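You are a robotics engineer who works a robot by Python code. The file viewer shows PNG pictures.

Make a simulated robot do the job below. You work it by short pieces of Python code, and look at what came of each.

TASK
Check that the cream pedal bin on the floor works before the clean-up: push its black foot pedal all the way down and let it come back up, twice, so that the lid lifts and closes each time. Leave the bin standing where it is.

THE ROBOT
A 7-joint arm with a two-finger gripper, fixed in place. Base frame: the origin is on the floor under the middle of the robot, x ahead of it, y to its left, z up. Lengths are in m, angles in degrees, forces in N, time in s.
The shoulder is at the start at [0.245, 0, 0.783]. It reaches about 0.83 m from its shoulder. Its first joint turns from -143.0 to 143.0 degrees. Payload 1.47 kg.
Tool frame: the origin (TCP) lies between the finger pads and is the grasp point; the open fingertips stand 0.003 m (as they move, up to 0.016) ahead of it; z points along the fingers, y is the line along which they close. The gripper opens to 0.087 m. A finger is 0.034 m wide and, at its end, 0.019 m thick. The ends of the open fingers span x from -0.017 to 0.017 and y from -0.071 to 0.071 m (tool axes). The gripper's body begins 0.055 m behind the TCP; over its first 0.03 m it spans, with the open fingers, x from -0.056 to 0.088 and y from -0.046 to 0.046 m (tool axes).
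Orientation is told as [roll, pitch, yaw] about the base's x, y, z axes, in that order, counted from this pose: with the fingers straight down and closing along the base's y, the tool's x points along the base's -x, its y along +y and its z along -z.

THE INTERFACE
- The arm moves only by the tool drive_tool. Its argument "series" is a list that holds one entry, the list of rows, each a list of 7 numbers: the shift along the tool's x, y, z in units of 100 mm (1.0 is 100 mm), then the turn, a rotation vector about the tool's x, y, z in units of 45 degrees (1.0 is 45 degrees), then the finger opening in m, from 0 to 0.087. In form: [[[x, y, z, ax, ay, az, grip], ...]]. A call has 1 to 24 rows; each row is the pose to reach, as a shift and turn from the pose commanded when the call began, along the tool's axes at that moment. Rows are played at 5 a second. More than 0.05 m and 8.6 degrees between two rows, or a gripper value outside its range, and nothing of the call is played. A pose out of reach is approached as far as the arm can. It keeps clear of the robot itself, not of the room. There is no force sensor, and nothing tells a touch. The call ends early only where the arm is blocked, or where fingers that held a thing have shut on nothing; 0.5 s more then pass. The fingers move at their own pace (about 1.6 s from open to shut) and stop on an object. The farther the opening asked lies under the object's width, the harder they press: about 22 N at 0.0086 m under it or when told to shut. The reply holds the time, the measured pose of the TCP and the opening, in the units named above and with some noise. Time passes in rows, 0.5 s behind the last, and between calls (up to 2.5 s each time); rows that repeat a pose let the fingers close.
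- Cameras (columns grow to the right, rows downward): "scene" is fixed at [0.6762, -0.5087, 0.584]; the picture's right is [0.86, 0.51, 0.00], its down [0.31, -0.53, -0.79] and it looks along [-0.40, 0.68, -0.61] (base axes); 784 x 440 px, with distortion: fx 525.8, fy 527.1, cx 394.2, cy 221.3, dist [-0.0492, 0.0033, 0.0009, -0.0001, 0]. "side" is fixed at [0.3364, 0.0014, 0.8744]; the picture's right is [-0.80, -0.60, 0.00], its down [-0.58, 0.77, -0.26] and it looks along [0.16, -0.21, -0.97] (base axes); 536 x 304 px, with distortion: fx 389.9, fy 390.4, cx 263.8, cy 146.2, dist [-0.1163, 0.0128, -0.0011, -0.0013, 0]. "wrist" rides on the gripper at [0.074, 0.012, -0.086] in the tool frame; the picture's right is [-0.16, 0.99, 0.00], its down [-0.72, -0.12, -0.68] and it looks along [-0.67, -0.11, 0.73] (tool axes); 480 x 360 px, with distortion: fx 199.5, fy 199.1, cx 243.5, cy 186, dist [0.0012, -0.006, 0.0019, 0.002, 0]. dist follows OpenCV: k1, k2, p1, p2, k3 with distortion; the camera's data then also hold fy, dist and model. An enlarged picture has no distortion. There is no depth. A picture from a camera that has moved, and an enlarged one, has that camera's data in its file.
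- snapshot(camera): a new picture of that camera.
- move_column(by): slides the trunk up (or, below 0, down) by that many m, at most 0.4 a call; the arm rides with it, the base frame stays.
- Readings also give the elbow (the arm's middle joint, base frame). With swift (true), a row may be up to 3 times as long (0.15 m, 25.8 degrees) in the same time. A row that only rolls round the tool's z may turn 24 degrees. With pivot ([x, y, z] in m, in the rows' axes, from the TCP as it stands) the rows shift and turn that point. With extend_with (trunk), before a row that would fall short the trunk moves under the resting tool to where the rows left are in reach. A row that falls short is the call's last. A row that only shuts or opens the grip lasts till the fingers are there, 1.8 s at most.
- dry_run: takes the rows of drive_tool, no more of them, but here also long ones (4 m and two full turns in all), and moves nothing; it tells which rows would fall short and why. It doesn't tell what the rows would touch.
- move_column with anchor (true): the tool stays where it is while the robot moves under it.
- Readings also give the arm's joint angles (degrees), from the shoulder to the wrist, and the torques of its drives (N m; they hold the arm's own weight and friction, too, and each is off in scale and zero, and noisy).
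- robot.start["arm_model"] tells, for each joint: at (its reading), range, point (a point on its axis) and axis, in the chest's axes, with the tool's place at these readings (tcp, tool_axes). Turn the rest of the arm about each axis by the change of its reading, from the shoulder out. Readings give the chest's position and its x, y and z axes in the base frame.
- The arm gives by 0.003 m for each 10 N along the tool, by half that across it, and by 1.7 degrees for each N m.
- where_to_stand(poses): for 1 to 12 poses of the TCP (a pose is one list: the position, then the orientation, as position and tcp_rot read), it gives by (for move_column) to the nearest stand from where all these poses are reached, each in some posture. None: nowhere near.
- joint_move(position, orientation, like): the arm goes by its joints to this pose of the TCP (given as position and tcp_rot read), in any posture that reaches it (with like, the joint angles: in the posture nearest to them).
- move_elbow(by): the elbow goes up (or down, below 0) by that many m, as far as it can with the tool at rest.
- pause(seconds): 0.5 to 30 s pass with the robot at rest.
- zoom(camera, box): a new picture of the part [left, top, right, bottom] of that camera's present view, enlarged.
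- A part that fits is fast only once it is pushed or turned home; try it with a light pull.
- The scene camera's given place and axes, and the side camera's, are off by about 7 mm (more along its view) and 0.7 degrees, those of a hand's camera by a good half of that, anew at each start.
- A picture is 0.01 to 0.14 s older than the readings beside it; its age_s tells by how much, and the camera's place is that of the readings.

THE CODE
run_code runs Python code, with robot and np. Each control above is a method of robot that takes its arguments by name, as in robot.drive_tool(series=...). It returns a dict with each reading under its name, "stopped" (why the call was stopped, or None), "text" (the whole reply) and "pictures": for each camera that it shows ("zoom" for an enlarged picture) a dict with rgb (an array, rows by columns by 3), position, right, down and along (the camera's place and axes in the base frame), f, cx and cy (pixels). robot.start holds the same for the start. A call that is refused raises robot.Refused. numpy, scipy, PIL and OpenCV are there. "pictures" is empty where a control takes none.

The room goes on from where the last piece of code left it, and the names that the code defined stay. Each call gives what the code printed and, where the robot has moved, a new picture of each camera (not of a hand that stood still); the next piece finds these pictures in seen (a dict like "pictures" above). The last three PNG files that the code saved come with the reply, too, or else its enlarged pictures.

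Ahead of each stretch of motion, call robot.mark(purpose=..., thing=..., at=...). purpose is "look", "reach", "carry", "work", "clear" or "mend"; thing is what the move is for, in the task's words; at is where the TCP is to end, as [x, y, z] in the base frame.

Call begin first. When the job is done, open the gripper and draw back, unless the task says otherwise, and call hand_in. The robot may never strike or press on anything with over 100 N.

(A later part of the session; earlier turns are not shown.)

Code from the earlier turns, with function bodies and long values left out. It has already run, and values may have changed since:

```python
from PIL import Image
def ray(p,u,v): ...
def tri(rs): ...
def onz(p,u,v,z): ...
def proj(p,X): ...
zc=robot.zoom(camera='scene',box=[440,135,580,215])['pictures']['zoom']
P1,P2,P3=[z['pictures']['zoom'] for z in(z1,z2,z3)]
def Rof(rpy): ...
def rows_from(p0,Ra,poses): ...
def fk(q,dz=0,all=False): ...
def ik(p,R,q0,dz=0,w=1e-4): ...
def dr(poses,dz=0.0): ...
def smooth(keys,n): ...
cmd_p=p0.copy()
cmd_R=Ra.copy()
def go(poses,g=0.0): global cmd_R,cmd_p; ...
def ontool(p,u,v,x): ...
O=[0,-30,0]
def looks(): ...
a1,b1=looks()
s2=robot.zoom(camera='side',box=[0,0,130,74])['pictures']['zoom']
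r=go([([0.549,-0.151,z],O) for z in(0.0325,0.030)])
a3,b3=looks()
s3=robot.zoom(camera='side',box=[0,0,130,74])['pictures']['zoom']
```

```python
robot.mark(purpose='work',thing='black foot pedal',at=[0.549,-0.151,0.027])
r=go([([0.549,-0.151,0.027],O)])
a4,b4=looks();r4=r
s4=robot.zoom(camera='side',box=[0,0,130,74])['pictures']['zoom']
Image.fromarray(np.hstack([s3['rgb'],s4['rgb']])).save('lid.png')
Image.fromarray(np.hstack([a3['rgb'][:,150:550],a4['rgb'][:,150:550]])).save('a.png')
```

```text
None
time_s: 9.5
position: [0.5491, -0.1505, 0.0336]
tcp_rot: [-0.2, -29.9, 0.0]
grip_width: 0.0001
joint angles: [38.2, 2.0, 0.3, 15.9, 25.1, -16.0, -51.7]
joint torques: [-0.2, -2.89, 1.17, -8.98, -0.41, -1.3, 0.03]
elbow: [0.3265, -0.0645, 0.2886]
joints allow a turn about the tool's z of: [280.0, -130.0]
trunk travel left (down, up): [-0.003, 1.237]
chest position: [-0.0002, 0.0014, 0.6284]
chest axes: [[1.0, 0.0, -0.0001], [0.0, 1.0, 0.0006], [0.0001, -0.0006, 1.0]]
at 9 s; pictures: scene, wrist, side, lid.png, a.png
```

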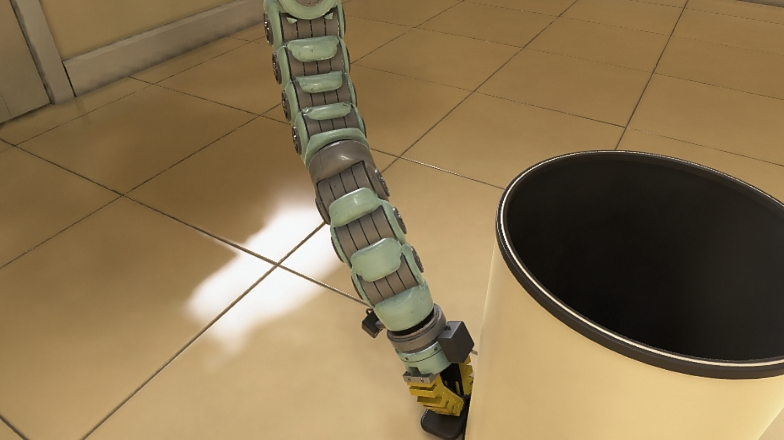

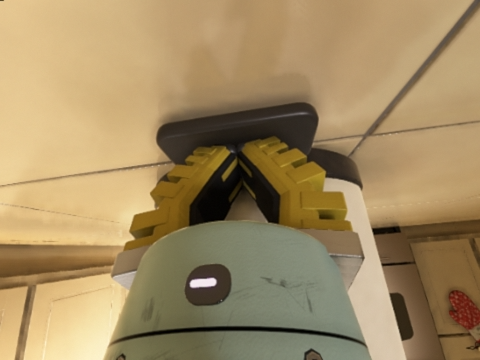

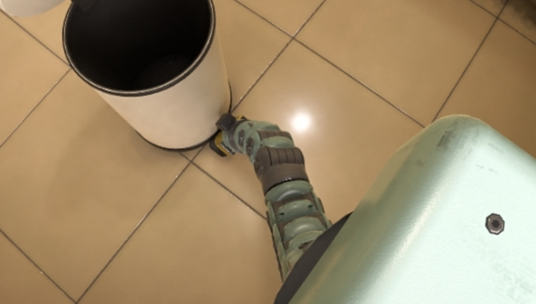

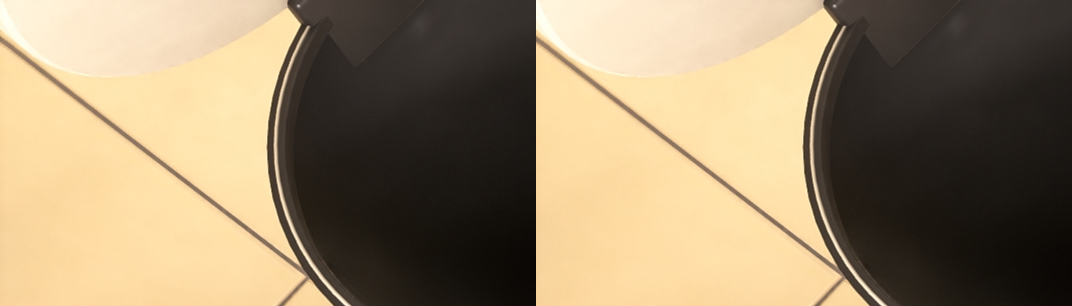

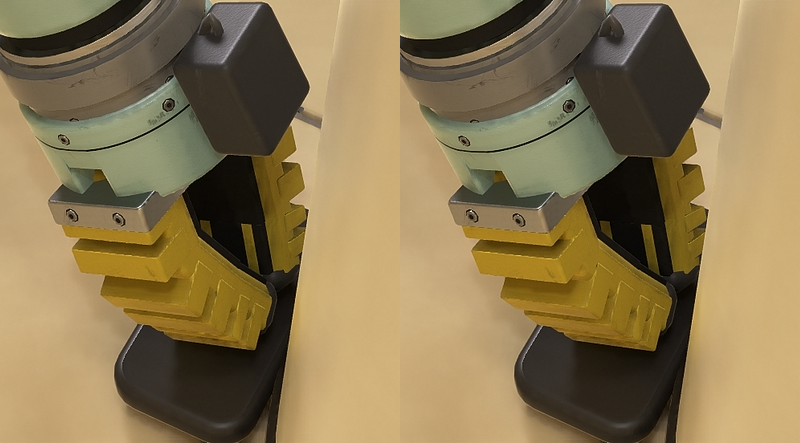

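```python
robot.mark(purpose='work',thing='black foot pedal',at=[0.549,-0.151,0.072])
r=go([([0.549,-0.151,z],O) for z in(0.033,0.040,0.047,0.054,0.060,0.066,0.072)])
a5,b5=looks()
```

```text
None
time_s: 11.4
position: [0.549, -0.1533, 0.0729]
tcp_rot: [-0.2, -29.9, 0.1]
grip_width: 0.0001
joint angles: [40.8, 0.2, -1.0, 20.8, 19.5, -20.7, -47.2]
joint torques: [0.13, 6.21, -0.82, 3.77, 0.7, 0.36, -0.06]
elbow: [0.3149, -0.0556, 0.2933]
joints allow a turn about the tool's z of: [300.0, -320.0]
trunk travel left (down, up): [-0.003, 1.237]
chest position: [0.0002, 0.0001, 0.6297]
chest axes: [[1.0, 0.0, 0.0], [0.0, 1.0, 0.0], [0.0, 0.0, 1.0]]
at 11 s; pictures: scene, wrist, side, 054_zoom.png, 055_zoom.png
```

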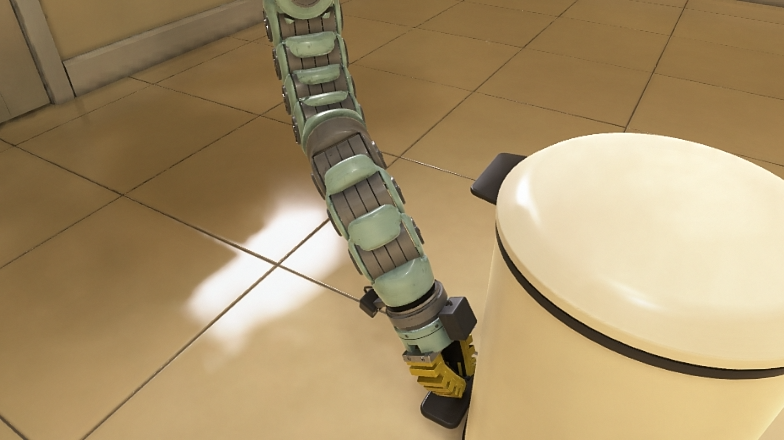

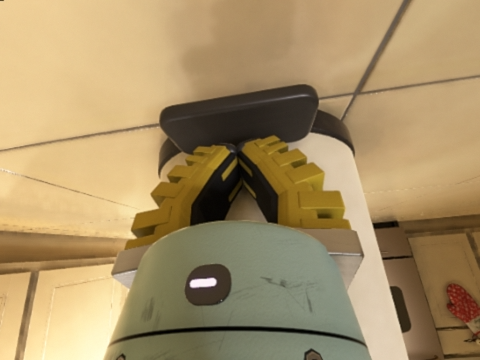

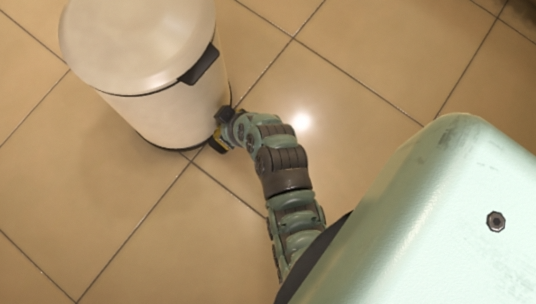

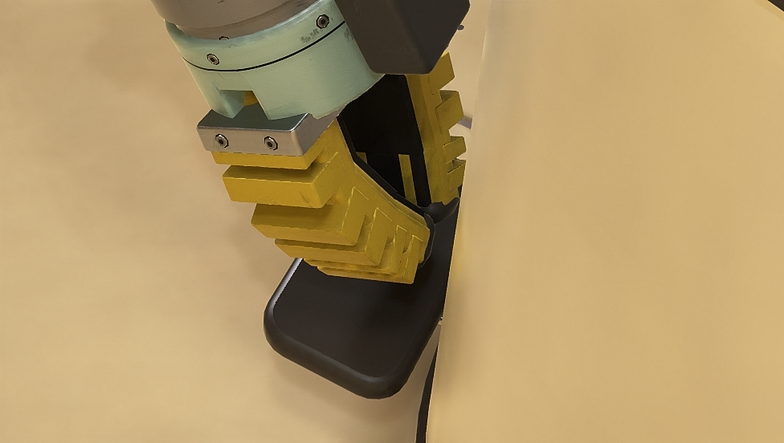

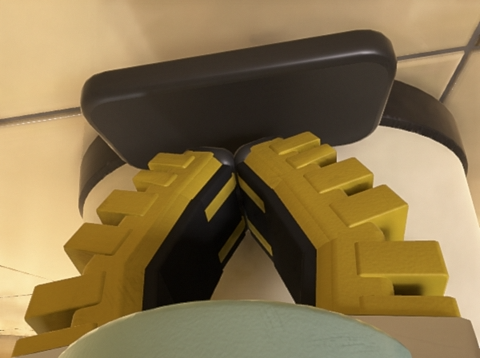

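```python
robot.mark(purpose='work',thing='black foot pedal',at=[0.549,-0.151,0.028])
r=go([([0.549,-0.151,z],O) for z in(0.064,0.057,0.050,0.044,0.038,0.034,0.031,0.028)])
a6,b6=looks()
s6=robot.zoom(camera='side',box=[0,0,130,74])['pictures']['zoom']
Image.fromarray(np.hstack([s4['rgb'],s6['rgb']])).save('lid.png')
Image.fromarray(np.hstack([a4['rgb'][:,150:550],a6['rgb'][:,150:550]])).save('a.png')
up=[([0.549,-0.151,z],O) for z in(0.033,0.040,0.047,0.054,0.060,0.067)]
away=[([0.546,-0.151,0.078],O),([0.538,-0.151,0.092],O),([0.526,-0.151,0.105],[0,-28,0]),([0.513,-0.151,0.115],[0,-26,0]),([0.502,-0.151,0.122],[0,-24,0]),([0.495,-0.151,0.125],[0,-23,0])]
print(robot.dry_run(series=rows_from(cmd_p,cmd_R,[(p,Rof(o),0) for p,o in up+away]))['text'])
```

```text
None
time_s: 13.2
position: [0.5491, -0.151, 0.0328]
tcp_rot: [0.0, -29.9, 0.1]
grip_width: 0.0001
joint angles: [40.1, 2.0, -0.5, 15.9, 24.2, -16.2, -53.1]
joint torques: [0.09, -1.48, 1.77, -6.29, -0.43, -0.8, 0.0]
elbow: [0.3257, -0.066, 0.2878]
joints allow a turn about the tool's z of: [280.0, -140.0]
trunk travel left (down, up): [-0.003, 1.237]
chest position: [0.0016, 0.0011, 0.6282]
chest axes: [[1.0, 0.0, 0.0003], [0.0, 1.0, 0.0006], [-0.0003, -0.0006, 1.0]]
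every row is in reach
at 13 s; pictures: scene, wrist, side, lid.png, a.png
```

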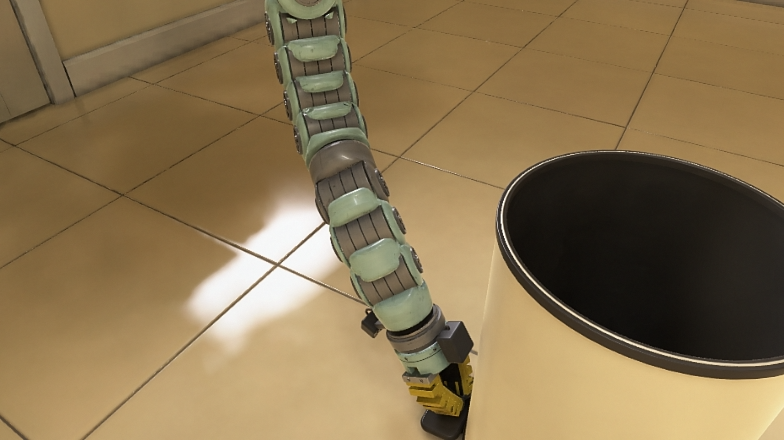

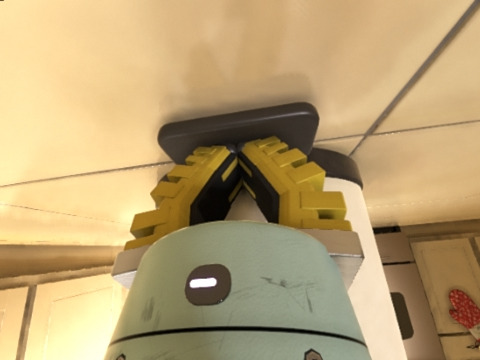

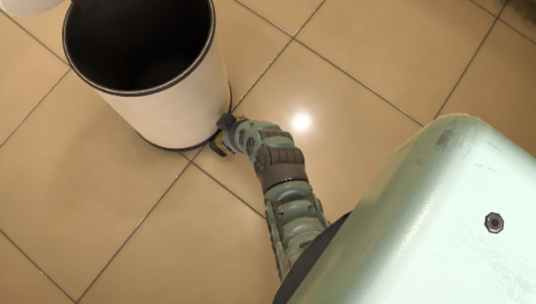

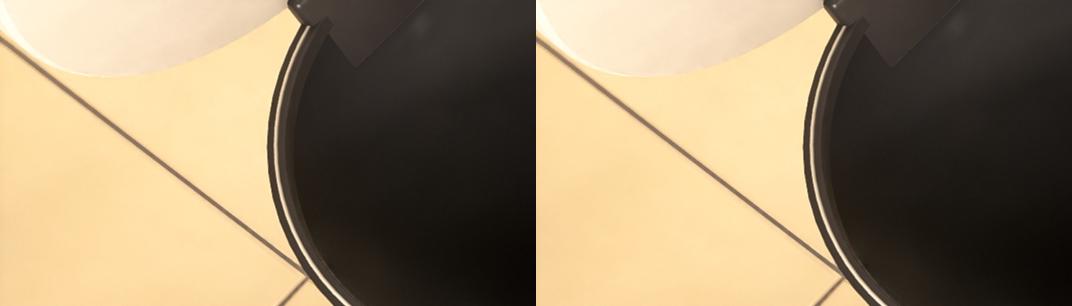

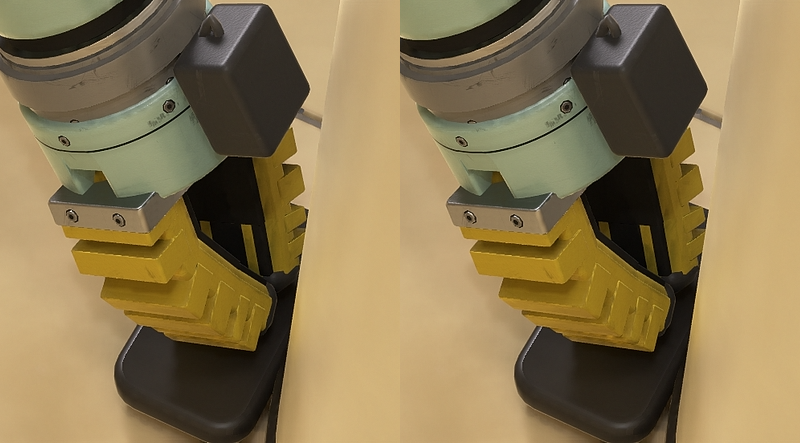

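```python
robot.mark(purpose='work',thing='black foot pedal',at=[0.549,-0.151,0.067])
r=go(up)
robot.mark(purpose='clear',thing='black foot pedal',at=[0.495,-0.151,0.125])
r=go(away,[0,0.087,0.087,0.087,0.087,0.087])
e1=robot.zoom(camera='scene',box=[380,320,540,440])['pictures']['zoom']
e2=robot.zoom(camera='scene',box=[440,135,580,215])['pictures']['zoom']
Image.fromarray(np.vstack([np.hstack([P1['rgb'],e1['rgb']]),np.hstack([zc['rgb'],e2['rgb']])])).save('cmp.png')
```

```text
None
time_s: 14.7
position: [0.5484, -0.1516, 0.0677]
tcp_rot: [-0.1, -29.8, 0.2]
grip_width: 0.0001
joint angles: [40.2, 0.2, -0.6, 20.4, 20.4, -20.1, -47.2]
joint torques: [-0.24, 6.35, -0.92, 3.67, 0.57, 0.4, 0.0]
elbow: [0.3175, -0.0559, 0.2927]
joints allow a turn about the tool's z of: [300.0, -330.0]
trunk travel left (down, up): [-0.003, 1.237]
chest position: [-0.0008, 0.0001, 0.6281]
chest axes: [[1.0, 0.0, 0.0], [0.0, 1.0, 0.0], [0.0, 0.0, 1.0]]
None
time_s: 16.6
position: [0.493, -0.1502, 0.1256]
tcp_rot: [-0.1, -23.0, 0.2]
grip_width: 0.0866
joint angles: [43.6, -3.5, 1.4, 29.0, 18.0, -29.4, -40.8]
joint torques: [0.01, 5.4, -0.81, 3.84, 0.56, 0.33, -0.04]
elbow: [0.287, -0.0461, 0.3097]
joints allow a turn about the tool's z of: [260.0, -170.0]
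trunk travel left (down, up): [-0.003, 1.237]
chest position: [-0.0009, -0.0, 0.6281]
chest axes: [[1.0, 0.0, -0.0001], [0.0, 1.0, -0.0001], [0.0001, 0.0001, 1.0]]
at 17 s; pictures: scene, wrist, side, cmp.png
```

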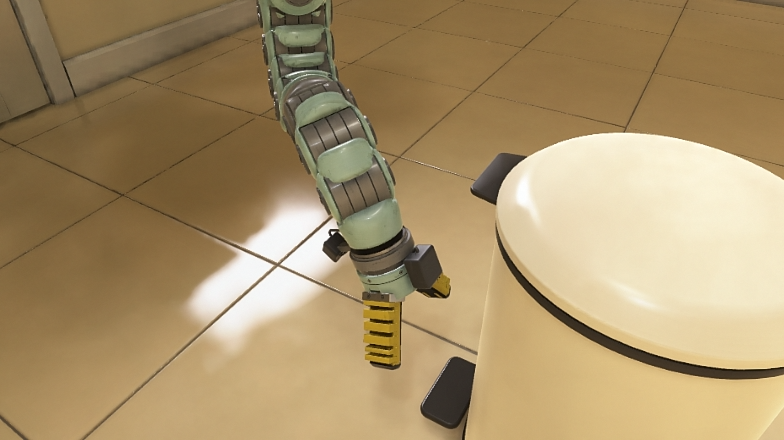

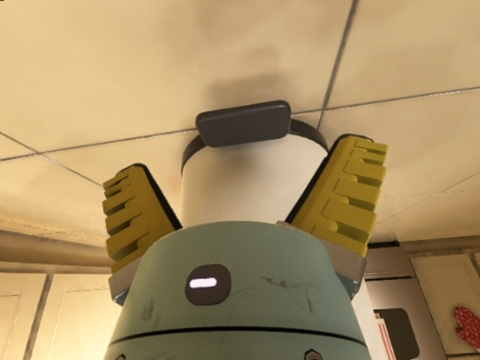

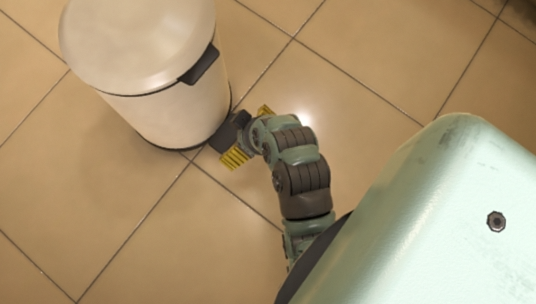

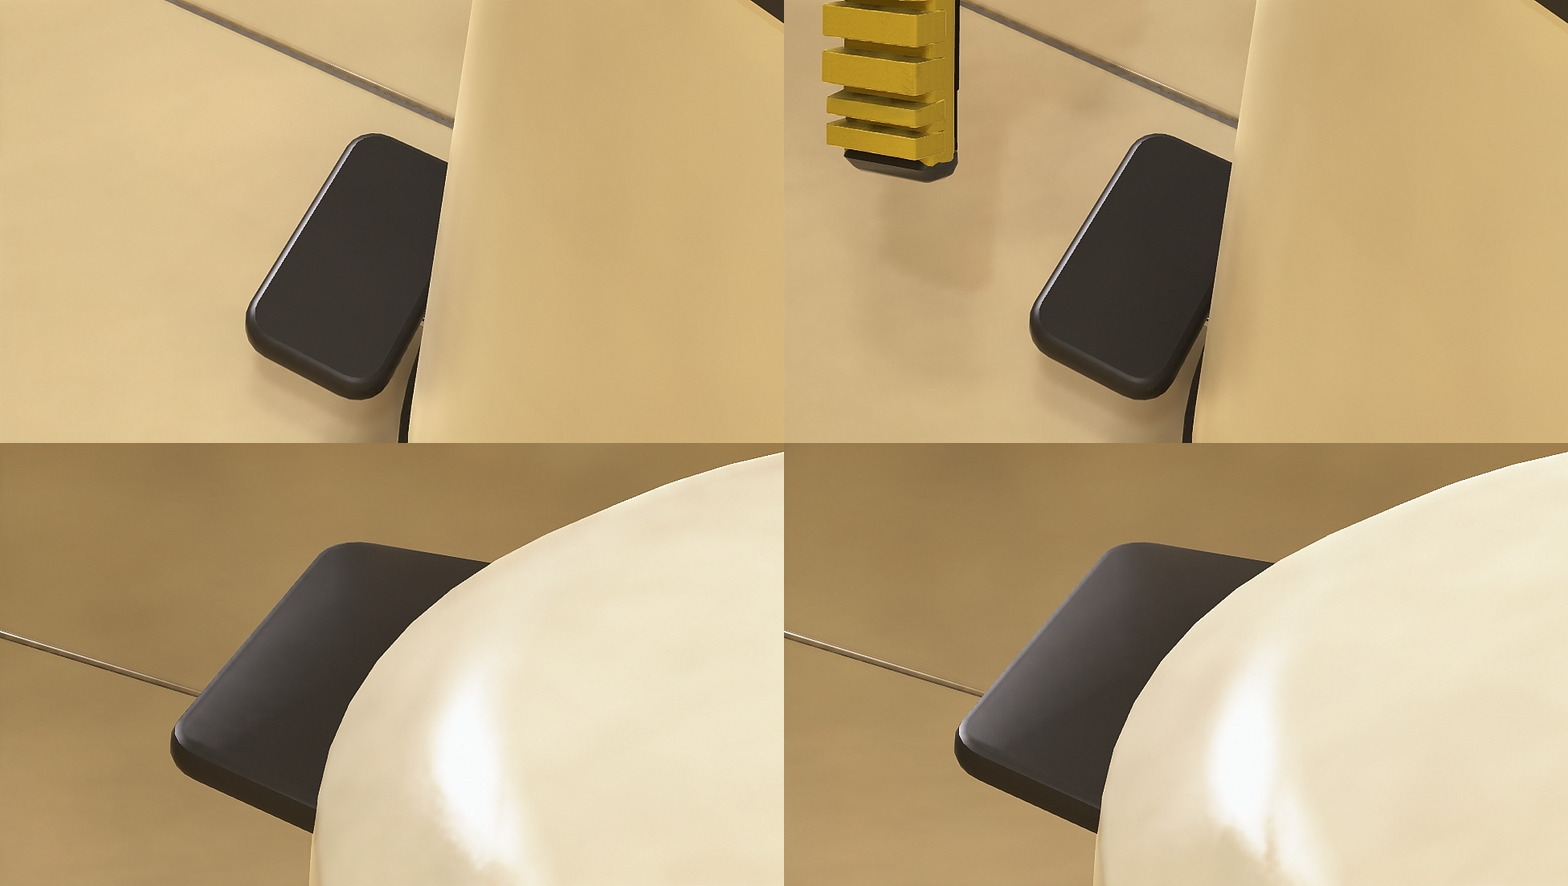

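Request:
hand_in()

```text
Handed in.
```

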